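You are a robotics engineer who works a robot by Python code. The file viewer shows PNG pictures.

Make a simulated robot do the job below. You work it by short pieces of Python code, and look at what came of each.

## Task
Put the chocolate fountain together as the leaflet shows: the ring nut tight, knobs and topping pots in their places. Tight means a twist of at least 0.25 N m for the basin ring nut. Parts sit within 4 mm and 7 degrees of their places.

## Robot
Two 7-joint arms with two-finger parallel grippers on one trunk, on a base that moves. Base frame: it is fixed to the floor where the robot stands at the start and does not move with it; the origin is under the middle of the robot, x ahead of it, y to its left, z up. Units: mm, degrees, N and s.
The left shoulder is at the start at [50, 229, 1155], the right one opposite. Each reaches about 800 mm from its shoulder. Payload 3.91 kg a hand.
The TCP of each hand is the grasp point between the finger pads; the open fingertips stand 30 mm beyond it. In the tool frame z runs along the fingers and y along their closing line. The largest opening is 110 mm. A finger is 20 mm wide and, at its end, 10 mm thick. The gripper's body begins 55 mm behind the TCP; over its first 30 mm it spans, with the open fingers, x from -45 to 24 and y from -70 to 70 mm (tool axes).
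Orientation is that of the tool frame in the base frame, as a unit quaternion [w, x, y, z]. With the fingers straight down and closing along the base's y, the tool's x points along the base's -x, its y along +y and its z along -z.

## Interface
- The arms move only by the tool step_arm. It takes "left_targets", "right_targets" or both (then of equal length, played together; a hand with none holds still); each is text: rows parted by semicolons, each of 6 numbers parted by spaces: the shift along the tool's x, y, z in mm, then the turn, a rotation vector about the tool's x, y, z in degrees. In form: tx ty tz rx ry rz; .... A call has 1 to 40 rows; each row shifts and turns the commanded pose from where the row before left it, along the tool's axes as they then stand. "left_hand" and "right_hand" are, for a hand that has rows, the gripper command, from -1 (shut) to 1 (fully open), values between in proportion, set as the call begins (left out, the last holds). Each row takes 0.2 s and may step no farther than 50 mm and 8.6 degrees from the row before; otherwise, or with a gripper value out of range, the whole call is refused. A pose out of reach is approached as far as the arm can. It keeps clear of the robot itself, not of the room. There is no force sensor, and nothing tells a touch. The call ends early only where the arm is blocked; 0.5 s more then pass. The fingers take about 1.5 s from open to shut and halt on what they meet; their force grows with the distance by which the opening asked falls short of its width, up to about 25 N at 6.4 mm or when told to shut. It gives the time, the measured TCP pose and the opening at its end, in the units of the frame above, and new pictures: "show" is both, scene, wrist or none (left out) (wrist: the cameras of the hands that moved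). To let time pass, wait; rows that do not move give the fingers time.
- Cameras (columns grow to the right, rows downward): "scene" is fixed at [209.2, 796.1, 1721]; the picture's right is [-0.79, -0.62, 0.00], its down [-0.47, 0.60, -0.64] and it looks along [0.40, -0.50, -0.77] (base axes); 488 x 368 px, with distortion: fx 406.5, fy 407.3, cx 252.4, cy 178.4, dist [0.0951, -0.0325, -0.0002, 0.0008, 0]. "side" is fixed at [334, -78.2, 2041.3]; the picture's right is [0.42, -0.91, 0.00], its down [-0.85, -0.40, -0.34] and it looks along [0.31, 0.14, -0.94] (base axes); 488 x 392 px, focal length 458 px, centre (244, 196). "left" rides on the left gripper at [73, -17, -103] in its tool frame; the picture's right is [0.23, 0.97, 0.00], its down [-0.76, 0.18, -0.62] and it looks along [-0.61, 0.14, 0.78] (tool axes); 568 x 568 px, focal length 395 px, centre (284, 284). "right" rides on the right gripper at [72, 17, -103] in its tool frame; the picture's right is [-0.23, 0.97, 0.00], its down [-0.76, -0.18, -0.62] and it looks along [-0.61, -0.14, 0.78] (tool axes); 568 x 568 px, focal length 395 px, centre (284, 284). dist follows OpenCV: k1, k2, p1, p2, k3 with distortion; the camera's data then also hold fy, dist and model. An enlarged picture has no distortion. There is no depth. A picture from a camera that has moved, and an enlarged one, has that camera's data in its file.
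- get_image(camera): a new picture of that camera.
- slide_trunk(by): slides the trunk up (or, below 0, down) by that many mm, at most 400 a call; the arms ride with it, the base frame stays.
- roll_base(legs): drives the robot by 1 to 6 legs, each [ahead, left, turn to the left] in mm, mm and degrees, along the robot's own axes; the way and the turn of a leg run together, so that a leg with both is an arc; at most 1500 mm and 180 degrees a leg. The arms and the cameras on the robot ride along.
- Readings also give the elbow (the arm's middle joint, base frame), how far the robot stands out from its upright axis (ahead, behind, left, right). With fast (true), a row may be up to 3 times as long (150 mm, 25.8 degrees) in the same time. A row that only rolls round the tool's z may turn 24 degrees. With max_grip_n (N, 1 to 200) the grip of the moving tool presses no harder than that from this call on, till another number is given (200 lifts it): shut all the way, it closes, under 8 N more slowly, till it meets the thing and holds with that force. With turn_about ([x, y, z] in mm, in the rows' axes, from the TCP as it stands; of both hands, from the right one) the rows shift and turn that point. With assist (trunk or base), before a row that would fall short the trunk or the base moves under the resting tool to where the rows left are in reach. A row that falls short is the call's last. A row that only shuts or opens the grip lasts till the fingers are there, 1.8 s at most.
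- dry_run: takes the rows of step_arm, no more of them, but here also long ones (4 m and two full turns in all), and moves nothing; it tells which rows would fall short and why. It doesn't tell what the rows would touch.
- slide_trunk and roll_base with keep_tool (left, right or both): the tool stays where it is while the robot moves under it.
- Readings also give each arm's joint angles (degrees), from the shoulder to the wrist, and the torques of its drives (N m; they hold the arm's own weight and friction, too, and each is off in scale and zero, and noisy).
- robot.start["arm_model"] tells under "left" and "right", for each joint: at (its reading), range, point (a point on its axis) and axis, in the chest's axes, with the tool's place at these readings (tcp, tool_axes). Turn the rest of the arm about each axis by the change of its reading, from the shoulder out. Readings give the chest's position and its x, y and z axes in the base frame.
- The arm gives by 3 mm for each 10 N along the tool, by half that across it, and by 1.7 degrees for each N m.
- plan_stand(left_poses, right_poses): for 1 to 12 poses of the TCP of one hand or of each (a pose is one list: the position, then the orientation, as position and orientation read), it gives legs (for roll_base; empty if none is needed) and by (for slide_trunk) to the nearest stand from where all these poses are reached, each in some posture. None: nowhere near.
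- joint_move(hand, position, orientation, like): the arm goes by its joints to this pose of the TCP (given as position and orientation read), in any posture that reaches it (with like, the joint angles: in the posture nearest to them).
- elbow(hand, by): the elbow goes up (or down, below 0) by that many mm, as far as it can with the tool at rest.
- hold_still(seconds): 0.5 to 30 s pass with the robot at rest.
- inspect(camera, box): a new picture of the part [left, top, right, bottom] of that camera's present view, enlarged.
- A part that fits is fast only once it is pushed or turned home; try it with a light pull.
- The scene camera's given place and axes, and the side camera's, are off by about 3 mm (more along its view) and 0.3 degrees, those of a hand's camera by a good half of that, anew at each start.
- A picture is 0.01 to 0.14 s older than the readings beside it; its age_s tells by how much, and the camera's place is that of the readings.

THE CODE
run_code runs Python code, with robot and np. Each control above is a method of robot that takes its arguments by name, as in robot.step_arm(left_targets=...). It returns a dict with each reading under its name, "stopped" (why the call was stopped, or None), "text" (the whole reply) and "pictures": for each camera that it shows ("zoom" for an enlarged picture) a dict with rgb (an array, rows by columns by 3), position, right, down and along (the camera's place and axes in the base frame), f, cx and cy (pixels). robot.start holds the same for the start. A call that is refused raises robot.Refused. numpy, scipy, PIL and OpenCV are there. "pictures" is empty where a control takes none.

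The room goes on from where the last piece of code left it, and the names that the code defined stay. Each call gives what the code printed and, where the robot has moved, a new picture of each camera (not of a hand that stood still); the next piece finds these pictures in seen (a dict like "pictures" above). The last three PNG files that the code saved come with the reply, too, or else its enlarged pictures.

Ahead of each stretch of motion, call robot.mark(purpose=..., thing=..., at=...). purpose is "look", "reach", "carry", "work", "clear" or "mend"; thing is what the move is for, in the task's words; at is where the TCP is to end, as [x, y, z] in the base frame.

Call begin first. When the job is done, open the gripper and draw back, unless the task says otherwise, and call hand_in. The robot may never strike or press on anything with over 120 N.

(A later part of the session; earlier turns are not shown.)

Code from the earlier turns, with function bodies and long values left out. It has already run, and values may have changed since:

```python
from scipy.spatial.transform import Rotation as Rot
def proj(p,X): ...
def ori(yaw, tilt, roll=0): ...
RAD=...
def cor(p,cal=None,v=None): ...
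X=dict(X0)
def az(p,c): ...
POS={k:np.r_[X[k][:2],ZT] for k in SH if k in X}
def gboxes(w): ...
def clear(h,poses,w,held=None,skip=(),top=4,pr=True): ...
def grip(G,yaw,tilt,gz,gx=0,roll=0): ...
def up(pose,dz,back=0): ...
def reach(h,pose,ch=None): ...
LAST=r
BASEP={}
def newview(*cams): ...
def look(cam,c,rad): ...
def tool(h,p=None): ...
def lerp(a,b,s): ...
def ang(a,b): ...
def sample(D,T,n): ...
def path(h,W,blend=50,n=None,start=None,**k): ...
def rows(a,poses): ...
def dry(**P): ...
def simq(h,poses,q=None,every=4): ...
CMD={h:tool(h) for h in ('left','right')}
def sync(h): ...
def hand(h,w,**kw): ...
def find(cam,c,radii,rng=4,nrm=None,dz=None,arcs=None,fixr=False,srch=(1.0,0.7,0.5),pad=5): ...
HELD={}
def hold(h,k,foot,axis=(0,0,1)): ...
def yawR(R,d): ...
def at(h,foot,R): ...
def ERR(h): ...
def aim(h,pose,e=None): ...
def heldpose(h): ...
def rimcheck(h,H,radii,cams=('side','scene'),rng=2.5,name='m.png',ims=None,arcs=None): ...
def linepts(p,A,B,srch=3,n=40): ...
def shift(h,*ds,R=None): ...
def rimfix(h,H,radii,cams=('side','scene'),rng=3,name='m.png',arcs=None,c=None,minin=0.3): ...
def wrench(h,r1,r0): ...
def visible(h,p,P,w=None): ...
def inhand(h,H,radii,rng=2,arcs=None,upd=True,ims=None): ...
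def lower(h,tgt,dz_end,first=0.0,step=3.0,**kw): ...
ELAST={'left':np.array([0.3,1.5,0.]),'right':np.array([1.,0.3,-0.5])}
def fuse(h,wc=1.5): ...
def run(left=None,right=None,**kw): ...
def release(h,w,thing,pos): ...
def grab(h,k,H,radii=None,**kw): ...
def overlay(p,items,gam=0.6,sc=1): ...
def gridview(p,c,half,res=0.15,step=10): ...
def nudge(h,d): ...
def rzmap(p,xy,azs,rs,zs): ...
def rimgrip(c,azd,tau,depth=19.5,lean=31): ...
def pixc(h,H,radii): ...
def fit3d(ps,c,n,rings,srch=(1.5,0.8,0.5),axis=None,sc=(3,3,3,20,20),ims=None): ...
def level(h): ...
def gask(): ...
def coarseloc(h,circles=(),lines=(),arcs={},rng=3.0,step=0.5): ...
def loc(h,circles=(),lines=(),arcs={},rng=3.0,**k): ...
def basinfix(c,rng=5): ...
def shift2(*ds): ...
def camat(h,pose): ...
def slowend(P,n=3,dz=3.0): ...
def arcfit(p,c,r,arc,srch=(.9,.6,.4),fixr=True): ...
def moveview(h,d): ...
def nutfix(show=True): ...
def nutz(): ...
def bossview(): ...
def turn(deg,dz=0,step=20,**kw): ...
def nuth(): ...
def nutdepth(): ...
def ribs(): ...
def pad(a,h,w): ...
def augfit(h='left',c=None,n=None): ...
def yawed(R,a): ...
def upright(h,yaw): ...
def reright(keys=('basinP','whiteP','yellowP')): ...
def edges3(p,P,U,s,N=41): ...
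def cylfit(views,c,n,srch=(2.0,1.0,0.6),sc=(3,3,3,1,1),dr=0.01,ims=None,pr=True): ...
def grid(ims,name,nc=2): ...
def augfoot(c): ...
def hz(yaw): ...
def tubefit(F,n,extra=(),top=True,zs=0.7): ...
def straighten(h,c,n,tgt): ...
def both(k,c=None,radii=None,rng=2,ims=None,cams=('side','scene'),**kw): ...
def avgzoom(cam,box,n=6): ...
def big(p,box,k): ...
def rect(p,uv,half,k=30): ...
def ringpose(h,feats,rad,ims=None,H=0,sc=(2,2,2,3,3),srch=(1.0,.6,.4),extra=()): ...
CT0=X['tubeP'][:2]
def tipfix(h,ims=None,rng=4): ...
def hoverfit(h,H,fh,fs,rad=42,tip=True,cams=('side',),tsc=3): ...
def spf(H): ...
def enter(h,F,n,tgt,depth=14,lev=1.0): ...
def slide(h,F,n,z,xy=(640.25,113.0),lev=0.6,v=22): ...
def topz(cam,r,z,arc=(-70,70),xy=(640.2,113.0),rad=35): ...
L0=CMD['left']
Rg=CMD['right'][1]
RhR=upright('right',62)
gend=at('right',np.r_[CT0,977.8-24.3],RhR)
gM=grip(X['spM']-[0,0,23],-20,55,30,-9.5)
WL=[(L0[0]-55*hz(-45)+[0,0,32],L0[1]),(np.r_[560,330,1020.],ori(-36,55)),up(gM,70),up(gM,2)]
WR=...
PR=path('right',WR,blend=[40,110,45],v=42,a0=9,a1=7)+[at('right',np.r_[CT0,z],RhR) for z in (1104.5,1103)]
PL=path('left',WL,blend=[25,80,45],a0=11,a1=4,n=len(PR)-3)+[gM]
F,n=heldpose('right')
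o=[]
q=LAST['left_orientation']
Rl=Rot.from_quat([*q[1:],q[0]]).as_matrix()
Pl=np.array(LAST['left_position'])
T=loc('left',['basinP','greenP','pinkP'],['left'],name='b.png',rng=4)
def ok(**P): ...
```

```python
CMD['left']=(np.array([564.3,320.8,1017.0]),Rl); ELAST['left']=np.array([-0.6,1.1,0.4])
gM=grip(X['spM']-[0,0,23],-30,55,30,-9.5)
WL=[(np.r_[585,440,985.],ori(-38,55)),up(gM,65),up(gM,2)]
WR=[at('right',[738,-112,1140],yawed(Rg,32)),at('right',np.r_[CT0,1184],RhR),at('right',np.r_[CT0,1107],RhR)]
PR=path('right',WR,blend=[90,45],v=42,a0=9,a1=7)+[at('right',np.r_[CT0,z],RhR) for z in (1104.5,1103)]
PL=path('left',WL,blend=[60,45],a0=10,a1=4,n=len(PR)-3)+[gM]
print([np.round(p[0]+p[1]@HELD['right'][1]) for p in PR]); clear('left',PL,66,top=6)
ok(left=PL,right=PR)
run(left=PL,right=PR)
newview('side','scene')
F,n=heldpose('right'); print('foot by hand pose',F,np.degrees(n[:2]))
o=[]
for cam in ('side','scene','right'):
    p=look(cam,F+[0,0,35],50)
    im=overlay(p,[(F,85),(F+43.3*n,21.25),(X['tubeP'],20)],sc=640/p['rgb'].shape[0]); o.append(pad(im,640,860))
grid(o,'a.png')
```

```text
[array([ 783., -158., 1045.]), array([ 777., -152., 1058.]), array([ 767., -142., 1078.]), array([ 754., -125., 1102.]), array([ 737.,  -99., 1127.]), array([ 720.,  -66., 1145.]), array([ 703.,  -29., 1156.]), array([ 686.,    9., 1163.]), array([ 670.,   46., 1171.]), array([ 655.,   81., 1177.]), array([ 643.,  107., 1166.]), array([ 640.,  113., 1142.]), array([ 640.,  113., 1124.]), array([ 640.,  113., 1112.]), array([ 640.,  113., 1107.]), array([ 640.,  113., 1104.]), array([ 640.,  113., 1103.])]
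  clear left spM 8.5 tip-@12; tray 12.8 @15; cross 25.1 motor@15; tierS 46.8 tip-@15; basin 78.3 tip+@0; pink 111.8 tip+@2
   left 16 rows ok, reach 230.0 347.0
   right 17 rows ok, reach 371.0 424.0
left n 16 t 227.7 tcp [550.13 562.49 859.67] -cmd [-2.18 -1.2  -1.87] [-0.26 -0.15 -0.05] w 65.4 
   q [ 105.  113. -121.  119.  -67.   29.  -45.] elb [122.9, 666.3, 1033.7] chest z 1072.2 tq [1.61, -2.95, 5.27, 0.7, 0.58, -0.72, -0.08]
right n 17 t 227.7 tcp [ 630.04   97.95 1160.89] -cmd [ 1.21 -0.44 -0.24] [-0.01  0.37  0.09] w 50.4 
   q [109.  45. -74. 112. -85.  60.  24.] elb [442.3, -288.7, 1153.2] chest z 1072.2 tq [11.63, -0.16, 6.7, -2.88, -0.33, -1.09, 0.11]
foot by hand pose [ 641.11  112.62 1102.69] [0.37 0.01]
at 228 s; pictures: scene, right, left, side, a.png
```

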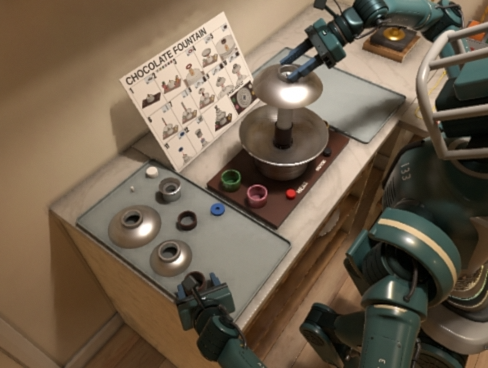

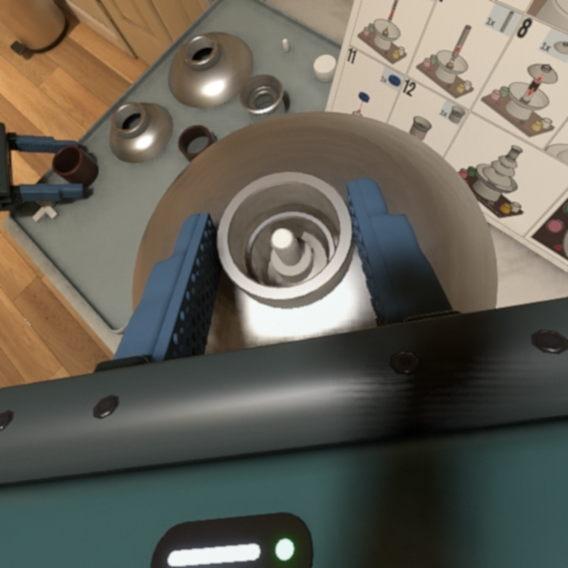

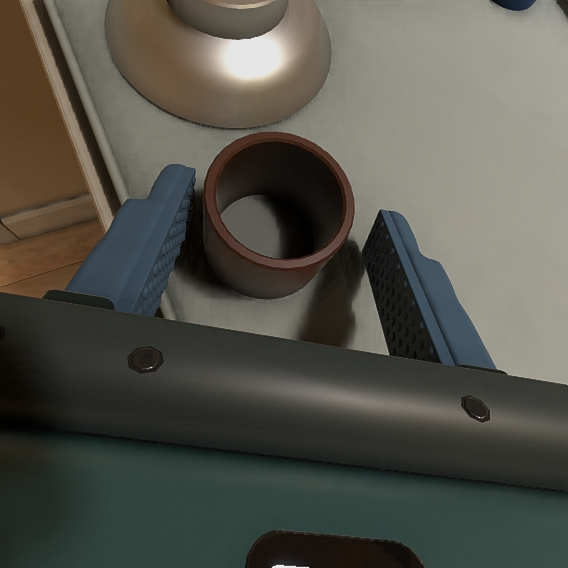

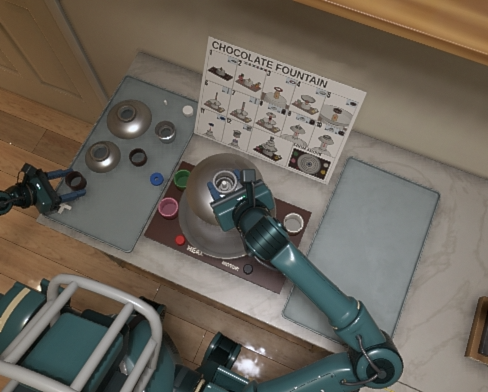

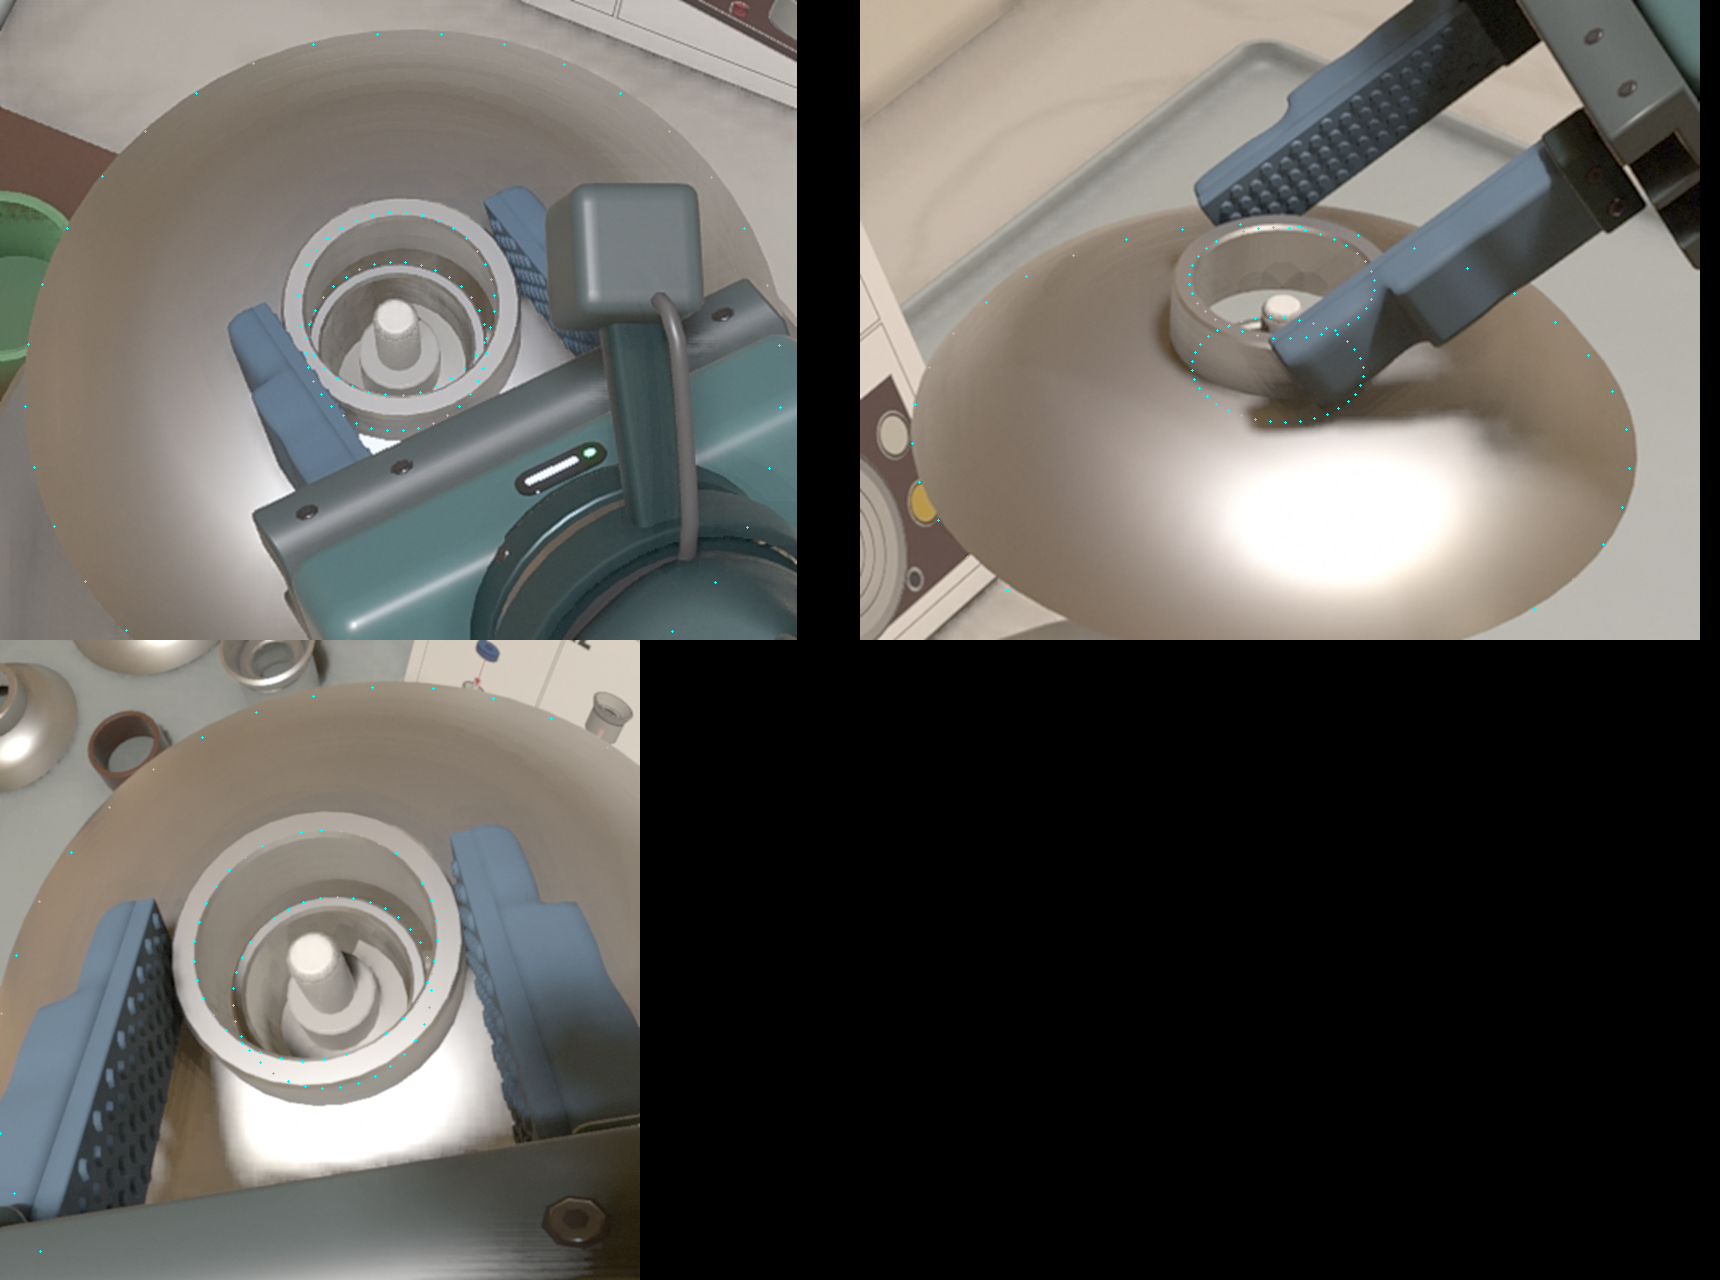

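```python
def tif(H): return [('ring',21.28,H,(-80,80)),('ring',25.2,H,(-80,80)),('ring',26,H-0.8,(110,250)),('ring',20.5,H-17.7,(130,230))],[('ring',21.28,H,(-70,70)),('ring',26,H-0.8,(110,250))]
F,n=hoverfit('right',43.3,*tif(43.3),rad=36,tsc=0.5)
ims=[]; V=[(look('side',F,95),[('ring',85,0.5,(95,200))]),(look('scene',F,95),[('ring',85,0.5,(-75,75))]),(look('side',F+43.3*n,30),tif(43.3)[1]),(look('scene',F+43.3*n,30),[('ring',26,42.5,(180,260)),('ring',20.5,25.6,(160,230))])]
c,nn=cylfit(V,F,n,sc=(3,3,3,2,2),srch=(1.5,.8,.5),ims=ims); grid(ims,'b.png'); print('bore foot: hand',F+24.5*n,'fixed',c+24.5*nn)
f=find('right',X['tubeP']+[0,0,.4],[17.4,19.25],1.5,arcs=[[(az(cor(BASEP['right']),CT0)+120,az(cor(BASEP['right']),CT0)+240)]]*2,fixr=True); print('tube in right',f['c'],f['inl'])
```

```text
tip: view moved [ 0.2  -0.65  0.  ] r [4.69] 0.68
   cyl [ 641.41  112.33 1102.64] tilt [ 0.16 -0.46] dr 0.00 sd [0.24 0.33 0.49 0.28 0.29] | 40/-0.02/0.03 40/0.01/0.03 5/0.25/0.25 23/-0.03/0.03
   in tool moved [ 0.16 -0.15  0.31] tilt [-0.2  -0.47]
   cyl [ 640.75  111.58 1102.58] tilt [ 0.17 -0.45] dr -0.00 sd [0.17 0.15 0.3  0.05 0.05] | 24/0.21/0.21 32/0.21/0.21
   along the tip ray -0.42 left over [-0.63 -0.6  -0.34]
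  foot [ 641.03  111.87 1102.84] tilt [ 0.16 -0.46] err [ 1.03 -1.55 -0.03]
   cyl [ 641.41  111.07 1102.97] tilt [-0.67 -0.46] dr -0.00 sd [0.1  0.12 0.11 0.18 0.12] | 51/-0.06/0.16 49/-0.02/0.14 18/0.30/0.32 25/0.09/0.10 20/0.06/0.10 18/-0.06/0.09
bore foot: hand [ 641.1   111.67 1127.34] fixed [ 641.12  110.87 1127.46]
tube in right [ 640.08  112.87 1123.  ] 0.9625
at 228 s; pictures: a.png, b.png
```

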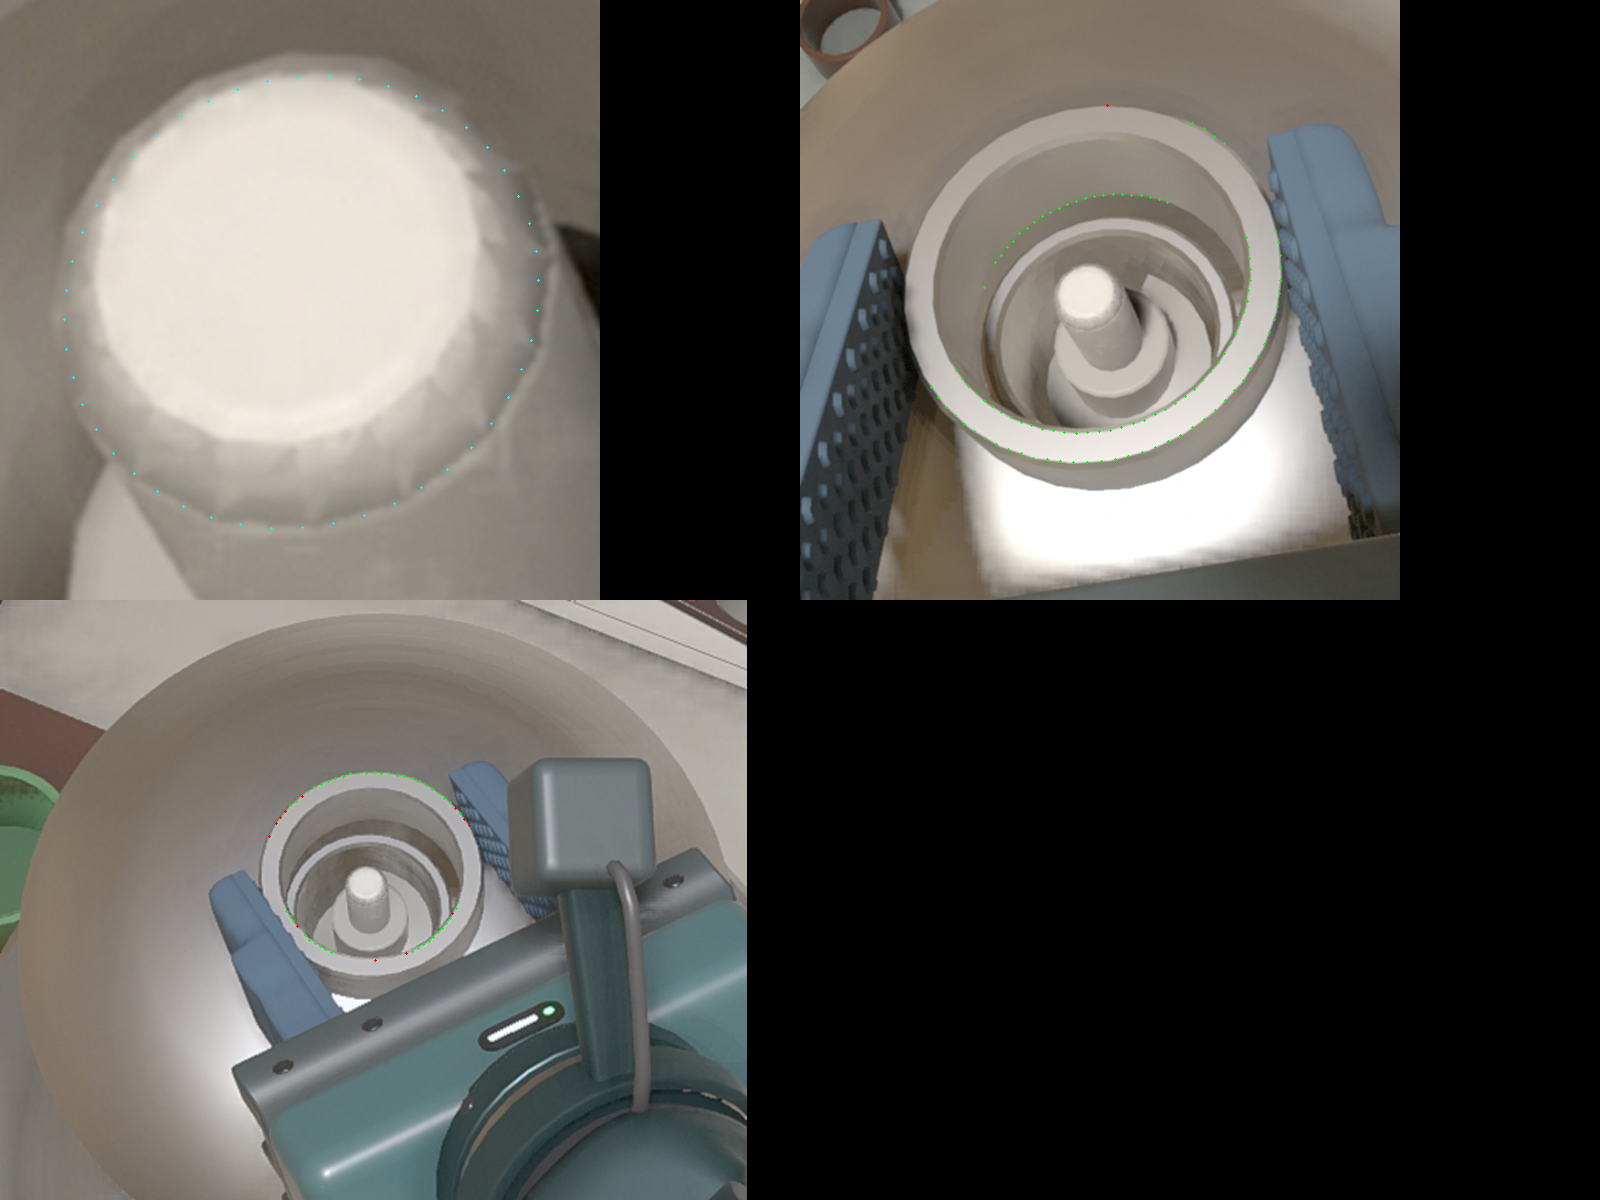

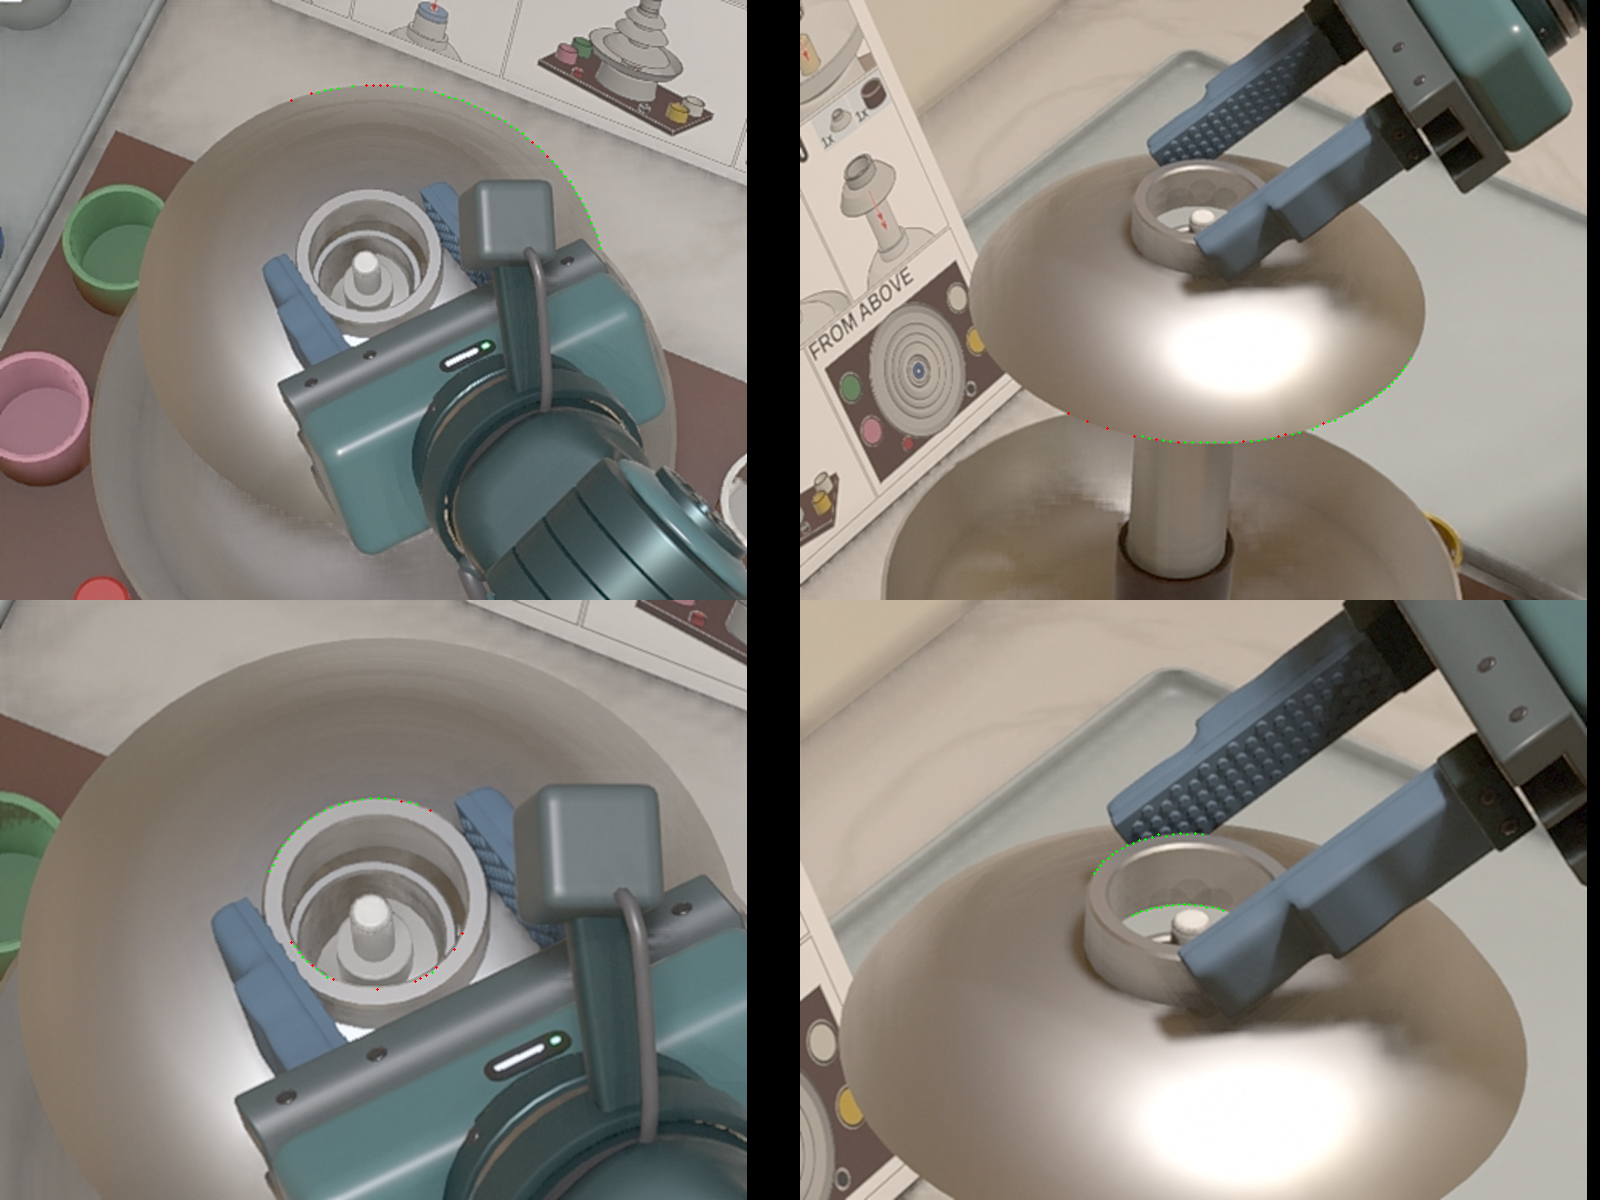

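```python
B=np.r_[641.25,111.7,1127.3]; n=np.r_[np.radians([0.05,-0.4]),1]
rS=enter('right',B,n,X['tubeP'],depth=16)
F,n=hoverfit('right',43.3,tif(43.3)[0][:2]+[('ring',25.2,43.3,(100,260))],[('ring',25.2,43.3,(110,250)),('ring',25.2,43.3,(-60,60))],rad=36,tsc=0.3)
```

```text
right n 7 t 229.4 tcp [ 629.87   98.64 1141.76] -cmd [ 2.02 -1.33 -0.25] [-0.07  0.11  0.15] w 50.4 
   q [108.  45. -75. 114. -88.  58.  26.] elb [445.2, -289.6, 1145.9] chest z 1072.2 tq [10.68, 0.73, 6.7, -2.94, -0.54, -1.28, 0.11]
  force [-1.64 -0.81 -0.05]
   tip: view moved [-0.18  0.41  0.  ] r [4.92] 0.94
   cyl [ 641.15  113.67 1082.85] tilt [-0.08  0.1 ] dr -0.00 sd [0.21 0.28 0.3  0.27 0.27] | 40/-0.01/0.03 40/0.00/0.05 37/0.01/0.04
   in tool moved [-0.47 -0.03  0.38] tilt [0.06 0.09]
   cyl [ 641.18  113.32 1082.84] tilt [-0.08  0.1 ] dr -0.00 sd [0.13 0.12 0.3  0.05 0.05] | 35/0.01/0.08 28/0.03/0.05
   along the tip ray -0.86 left over [-0.07 -0.14 -0.05]
  foot [ 640.97  113.24 1083.59] tilt [-0.08  0.1 ] err [ 1.66 -1.36  0.5 ]
at 229 s; pictures: scene, right, side, a.png
```

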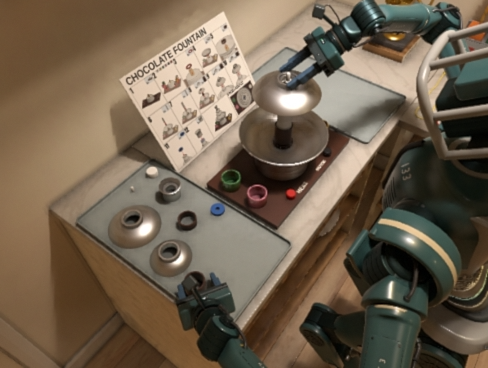

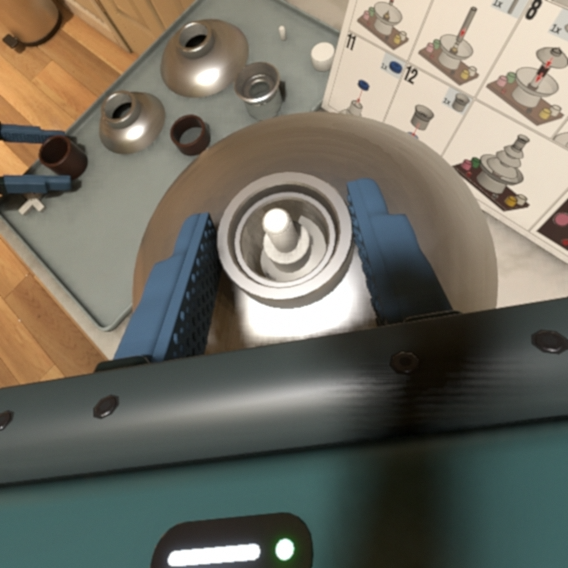

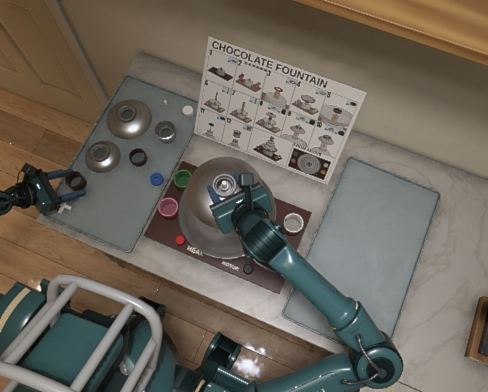

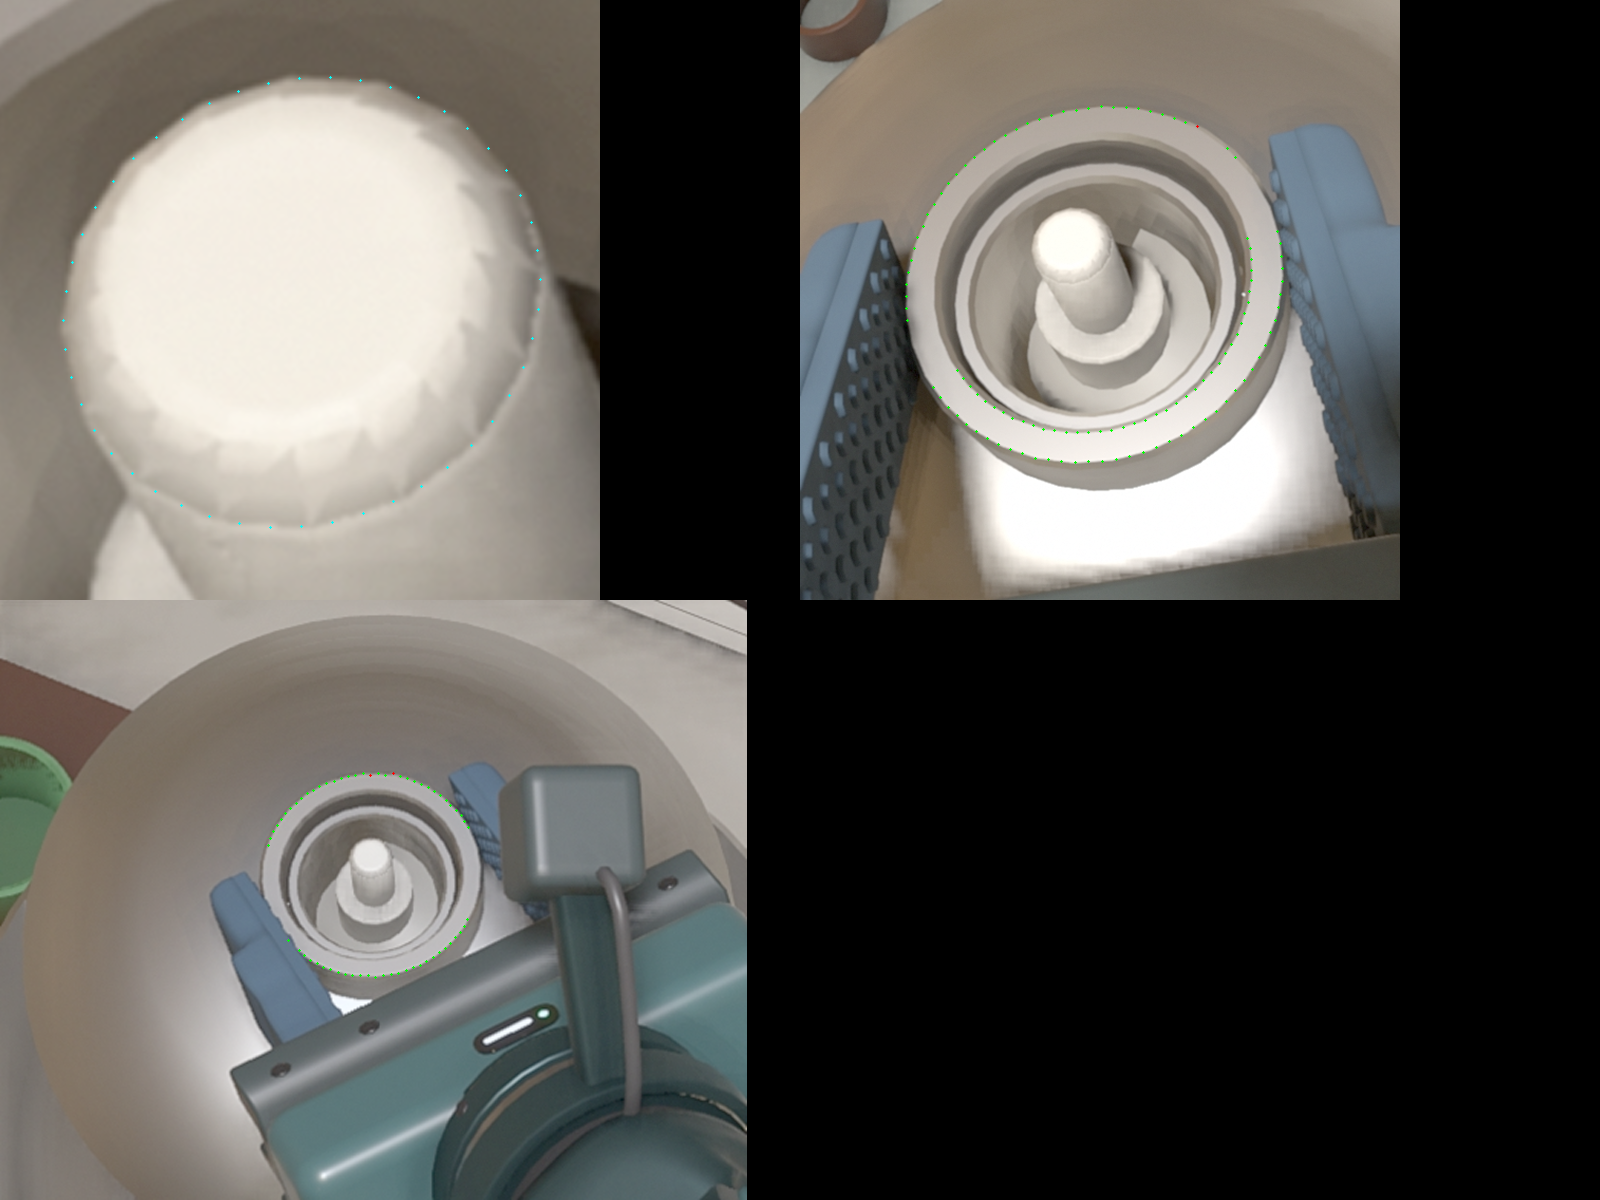

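```python
def slide(h,F,n,z,xy=(640.3,113.0),lev=0.6,v=22):
    g=straighten(h,F,n*lev+np.r_[0,0,1-lev],np.r_[xy,F[2]]); D=F[2]-z
    P=path(h,[up(g,-min(15,D/3)),up(g,-D+4)],blend=5,v=v,a0=7,a1=4)+[up(g,-D+1.8),up(g,-D)]
    ok(**{h:P}); r0=LAST; run(**{h:P}); print('  force',wrench(h,LAST,r0)); newview('side','scene'); return r0
rS=slide('right',F,n,951.8)
F,n=heldpose('right'); print('foot by hand pose',F,np.degrees(n[:2]))
ims=[]; V=[(look('side',F,95),[('ring',85,0.5,(-130,-80))]),(look('scene',F,95),[('ring',85,0.5,(-75,75))]),(look('scene',F+43.3*n,30),[('ring',25.2,43.3,(-100,-10))])]
c,nn=cylfit(V,F,n,sc=(.3,.3,3,1,1),srch=(1.5,.8,.5),ims=ims)
p=look('right',F+43.3*n,36); cylfit([(p,[('ring',21.28,43.3,(-70,70)),('ring',25.2,43.3,(-70,70))])],F,n,sc=(2,2,2,.2,.2),srch=(.8,.5),ims=ims); grid(ims,'b.png')
```

```text
right 12 rows ok, reach 318.0 358.0
right n 12 t 232.0 tcp [ 628.41   98.34 1012.01] -cmd [ 1.18 -1.34  1.79] [ 0.33 -0.13  0.06] w 50.4 
   q [  94.   50.  -84.  124. -109.   46.   33.] elb [435.8, -306.9, 1085.6] chest z 1070.5 tq [8.62, 1.32, 5.19, -0.64, -0.21, -0.43, 0.14]
  force [5.11 4.19 2.77]
foot by hand pose [640.1  113.43 953.25] [-0.27 -0.37]
   cyl [639.86 113.09 954.62] tilt [-0.77 -0.63] dr -0.00 sd [0.21 0.09 0.6  0.44 0.29] | 29/0.03/0.12 61/-0.03/0.21 18/0.04/0.06
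   cyl [640.09 113.36 953.69] tilt [-0.27 -0.37] dr 0.00 sd [0.19 0.28 0.91 0.2  0.2 ] | 35/0.02/0.02 35/-0.01/0.04
at 232 s; pictures: scene, right, side, b.png
```

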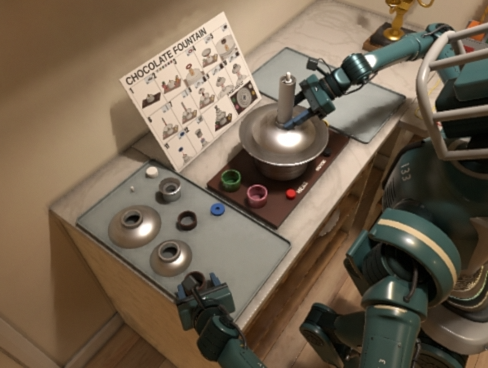

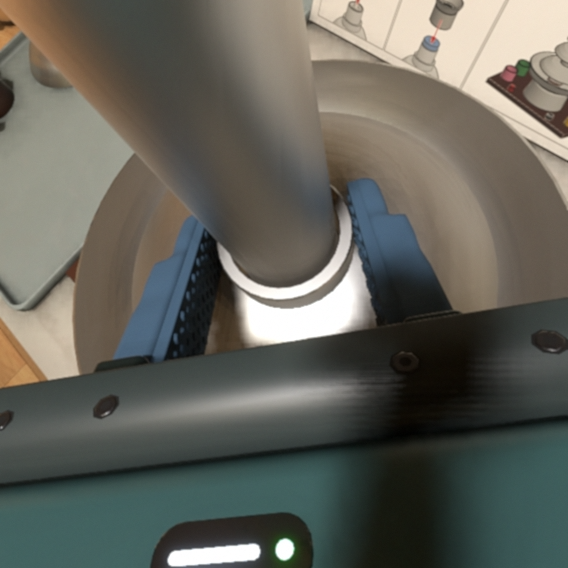

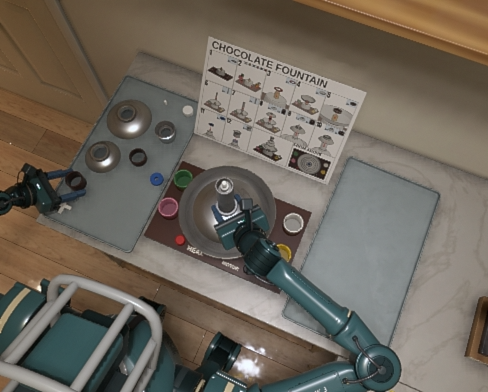

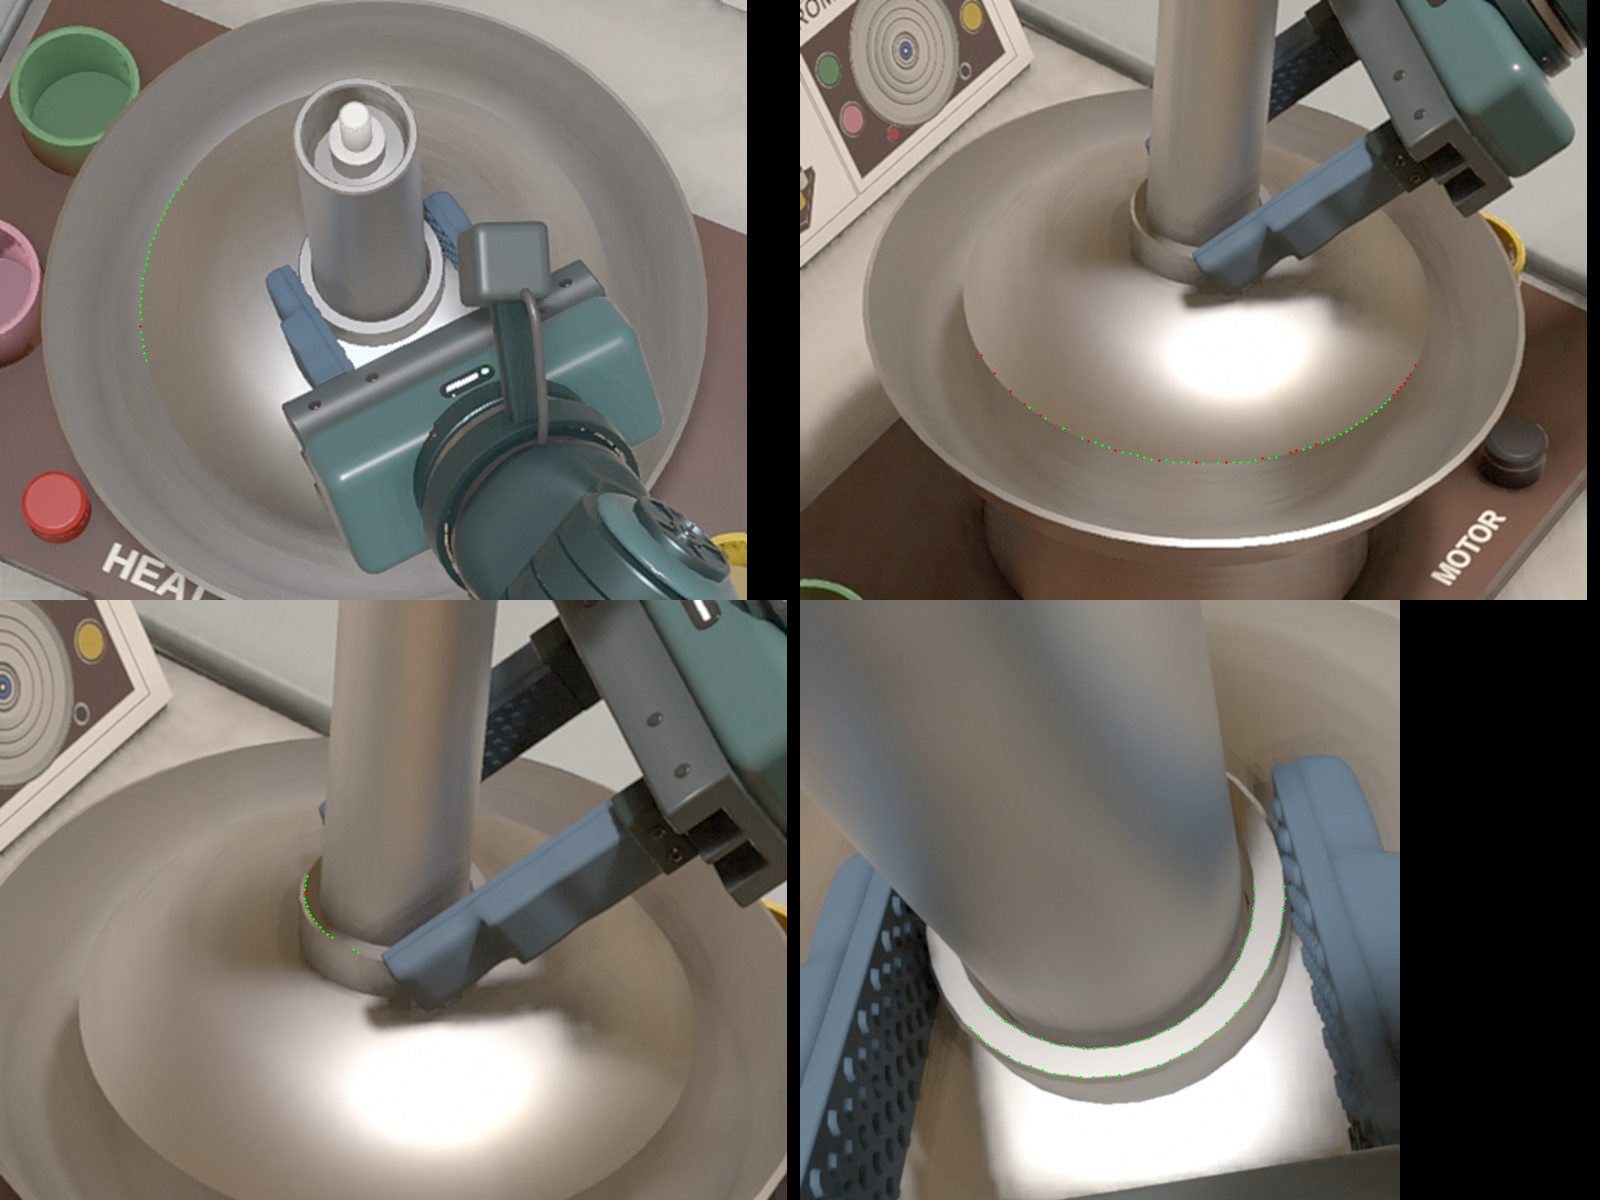

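```python
POS['tierL']=np.r_[640.2,113.0,953.5]
newview('left'); fuse('left',0.8)
f=find('left',X['spM'],RAD['spM'],4); print(f['c']-X['spM'],f['r'],f['inl'])
T=tool('left'); print('top in tool',(f['c']-T[0])@T[1],'wanted',(X['spM']-gM[0])@gM[1])
c,nn=cylfit([(look('left',X['spM']-[0,0,8],42),spf(37)[0][:4])],f['c']-[0,0,36.2],[0,0,1],sc=(2,2,2,.1,.1),srch=(1,.6,.4)); print((c+[0,0,36.2]-T[0])@T[1], 'view should move',POS['spM']-c)
for pose in [(np.r_[575,-75,1130.],ori(62,75)),(np.r_[590,-70,1125.],ori(66,80)),(np.r_[600,-60,1110.],ori(70,85))]:
    p=camat('right',pose); print(reach('right',pose),p['position'],[np.round(proj(p,np.r_[CT0,z])[0]) for z in (1000,1060,1122,1160,1180)])
```

```text
[0.75 0.86 0.  ] [20.56 24.43] 0.9291666666666667
top in tool [12.11 -4.14 17.14] wanted [ 9.34 -0.   16.81]
   cyl [569.45 555.17 823.61] tilt [ 0.03 -0.01] dr -0.00 sd [0.11 0.1  0.2  0.1  0.09] | 27/0.03/0.05 35/-0.06/0.06 35/0.07/0.07 25/-0.05/0.11
[12.19 -4.2  16.79] view should move [-0.57 -1.04 -0.3 ]
324.0 [ 552.98 -153.8  1226.16] [array([269., 192.]), array([249., 132.]), array([221.,  48.]), array([199., -22.]), array([184., -67.])]
341.0 [ 570.25 -157.52 1213.83] [array([275., 216.]), array([256., 156.]), array([230.,  72.]), array([209.,   4.]), array([196., -39.])]
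352.0 [ 583.87 -155.65 1190.83] [array([284., 230.]), array([265., 166.]), array([240.,  76.]), array([220.,   6.]), array([207., -39.])]
at 232 s; pictures: 1500_zoom.png, 1501_zoom.png
```

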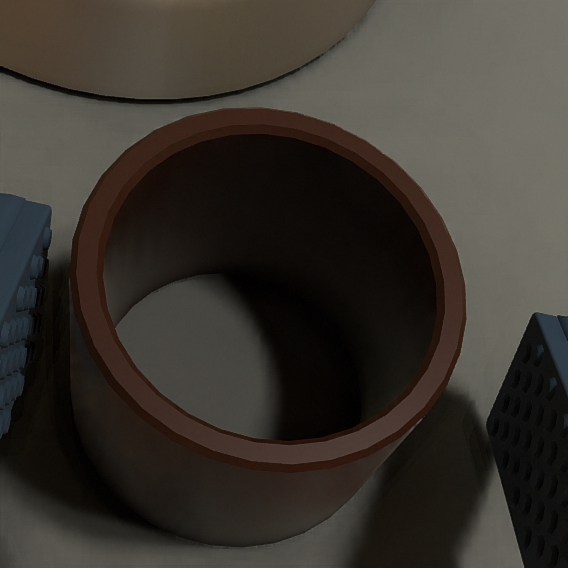

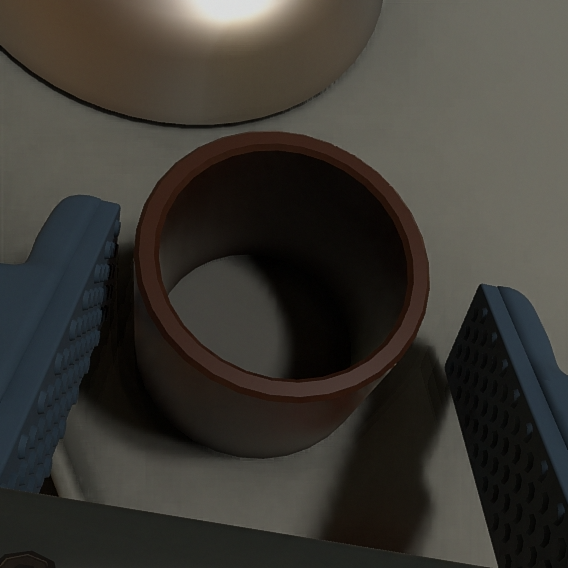

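```python
moveview('left',POS['spM']-c)
off=np.array([-0.7,-3.2,-2.7]); CMD['left']=(CMD['left'][0]+off,CMD['left'][1]); ELAST['left']=ERR('left'); print(ELAST['left'])
g=aim('left',gM); print(g[0]-CMD['left'][0])
robot.mark(purpose='reach',thing='middle spacer',at=gM[0].round(0).tolist())
run(left=[lerp(CMD['left'],g,0.6),g],right=[CMD['right']]*2,wr=68,quiet=True); HELD.pop('right')
f=grab('left','spM',36.2)
R0=CMD['right']; WAIT=(np.r_[590,-70,1122.],ori(66,80))
WR=[(R0[0]-50*hz(52)+[0,0,30],R0[1]),WAIT]
PR=path('right',WR,blend=[30],a0=10,a1=7)
Rg=CMD['left'][1]; Rh=upright('left',-15)
W=[up(CMD['left'],60),at('left',[615,370,1110],yawed(Rg,-8)),at('left',np.r_[CT0,1185],Rh),at('left',np.r_[CT0,1131],Rh)]
P=path('left',W,blend=[40,110,45],v=45,a0=10,a1=7)+[at('left',np.r_[CT0,z],Rh) for z in (1128.5,1127)]
P=[(p[0]+np.array([2.0,-0.8,0])*min(1,i/10),p[1]) for i,p in enumerate(P)]
clear('left',P[:-5],48,held=HELD['left'],top=6); clear('right',PR,68,top=5); ok(left=P,right=PR)
print([np.round(p[0]+p[1]@HELD['left'][1]) for p in P]); q=simq('left',P); q=simq('right',PR)
```

```text
[-2.79  0.39  0.22]
[3.49 2.81 2.48]
   grip w 47.9 d [-0.4  -0.16  0.  ] r [20.44 24.29] inl 0.89
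held ('spM', array([-20.64,  -0.12,  36.53]), array([ 0.82,  0.01, -0.57]))
  clear left tray 20.3 @0; cross 24.6 held@0; auger 27.4 held@16; tierS 28.4 held@0; tube 43.8 held@16; spS 132.4 held@3
  clear right tierL 6.1 tip+@0; tube 12.0 tip+@0; spL 14.5 tip+@0; auger 16.9 tip+@0; housing 37.4 tip+@0
   left 22 rows ok, reach 300.0 401.0
   right 10 rows ok, reach 289.0 340.0
[array([571., 554., 831.]), array([571., 554., 848.]), array([572., 550., 874.]), array([576., 536., 905.]), array([582., 509., 938.]), array([589., 482., 972.]), array([ 596.,  455., 1005.]), array([ 602.,  428., 1038.]), array([ 609.,  397., 1068.]), array([ 615.,  363., 1094.]), array([ 620.,  326., 1116.]), array([ 625.,  287., 1133.]), array([ 629.,  245., 1146.]), array([ 633.,  204., 1158.]), array([ 637.,  168., 1169.]), array([ 640.,  138., 1176.]), array([ 642.,  116., 1166.]), array([ 642.,  112., 1148.]), array([ 642.,  112., 1136.]), array([ 642.,  112., 1131.]), array([ 642.,  112., 1128.]), array([ 642.,  112., 1127.])]
    0 [ 105.  113. -118.  119.  -68.   31.  -43.] elb [ 126.  667. 1035.] 
    4 [ 107.  109. -100.  126.  -74.   45.  -20.] elb [ 146.  674. 1044.] 
    8 [115.  85. -84. 126. -77.  59.   9.] elb [ 263.  681. 1091.] 
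    12 [122.  55. -82. 117. -83.  62.  31.] elb [ 388.  615. 1176.] 
    16 [124.  32. -83. 105. -88.  59.  40.] elb [ 450.  519. 1224.] 
    20 [121.  32. -86. 109. -93.  56.  44.] elb [ 456.  523. 1212.] 
    21 [121.  32. -86. 110. -93.  56.  44.] elb [ 456.  523. 1212.] 
    0 [  94.   51.  -83.  126. -109.   47.   33.] elb [ 434. -311. 1087.] 
    4 [ 93.  74. -75. 129. -76.  38.  -1.] elb [ 328. -376. 1082.] 
    8 [ 84.  85. -67. 120. -32.  39. -48.] elb [ 269. -391. 1074.] 
    9 [ 84.  85. -67. 120. -29.  39. -51.] elb [ 267. -392. 1074.]
at 234 s; pictures: scene, right, left, side, 1507_zoom.png
```

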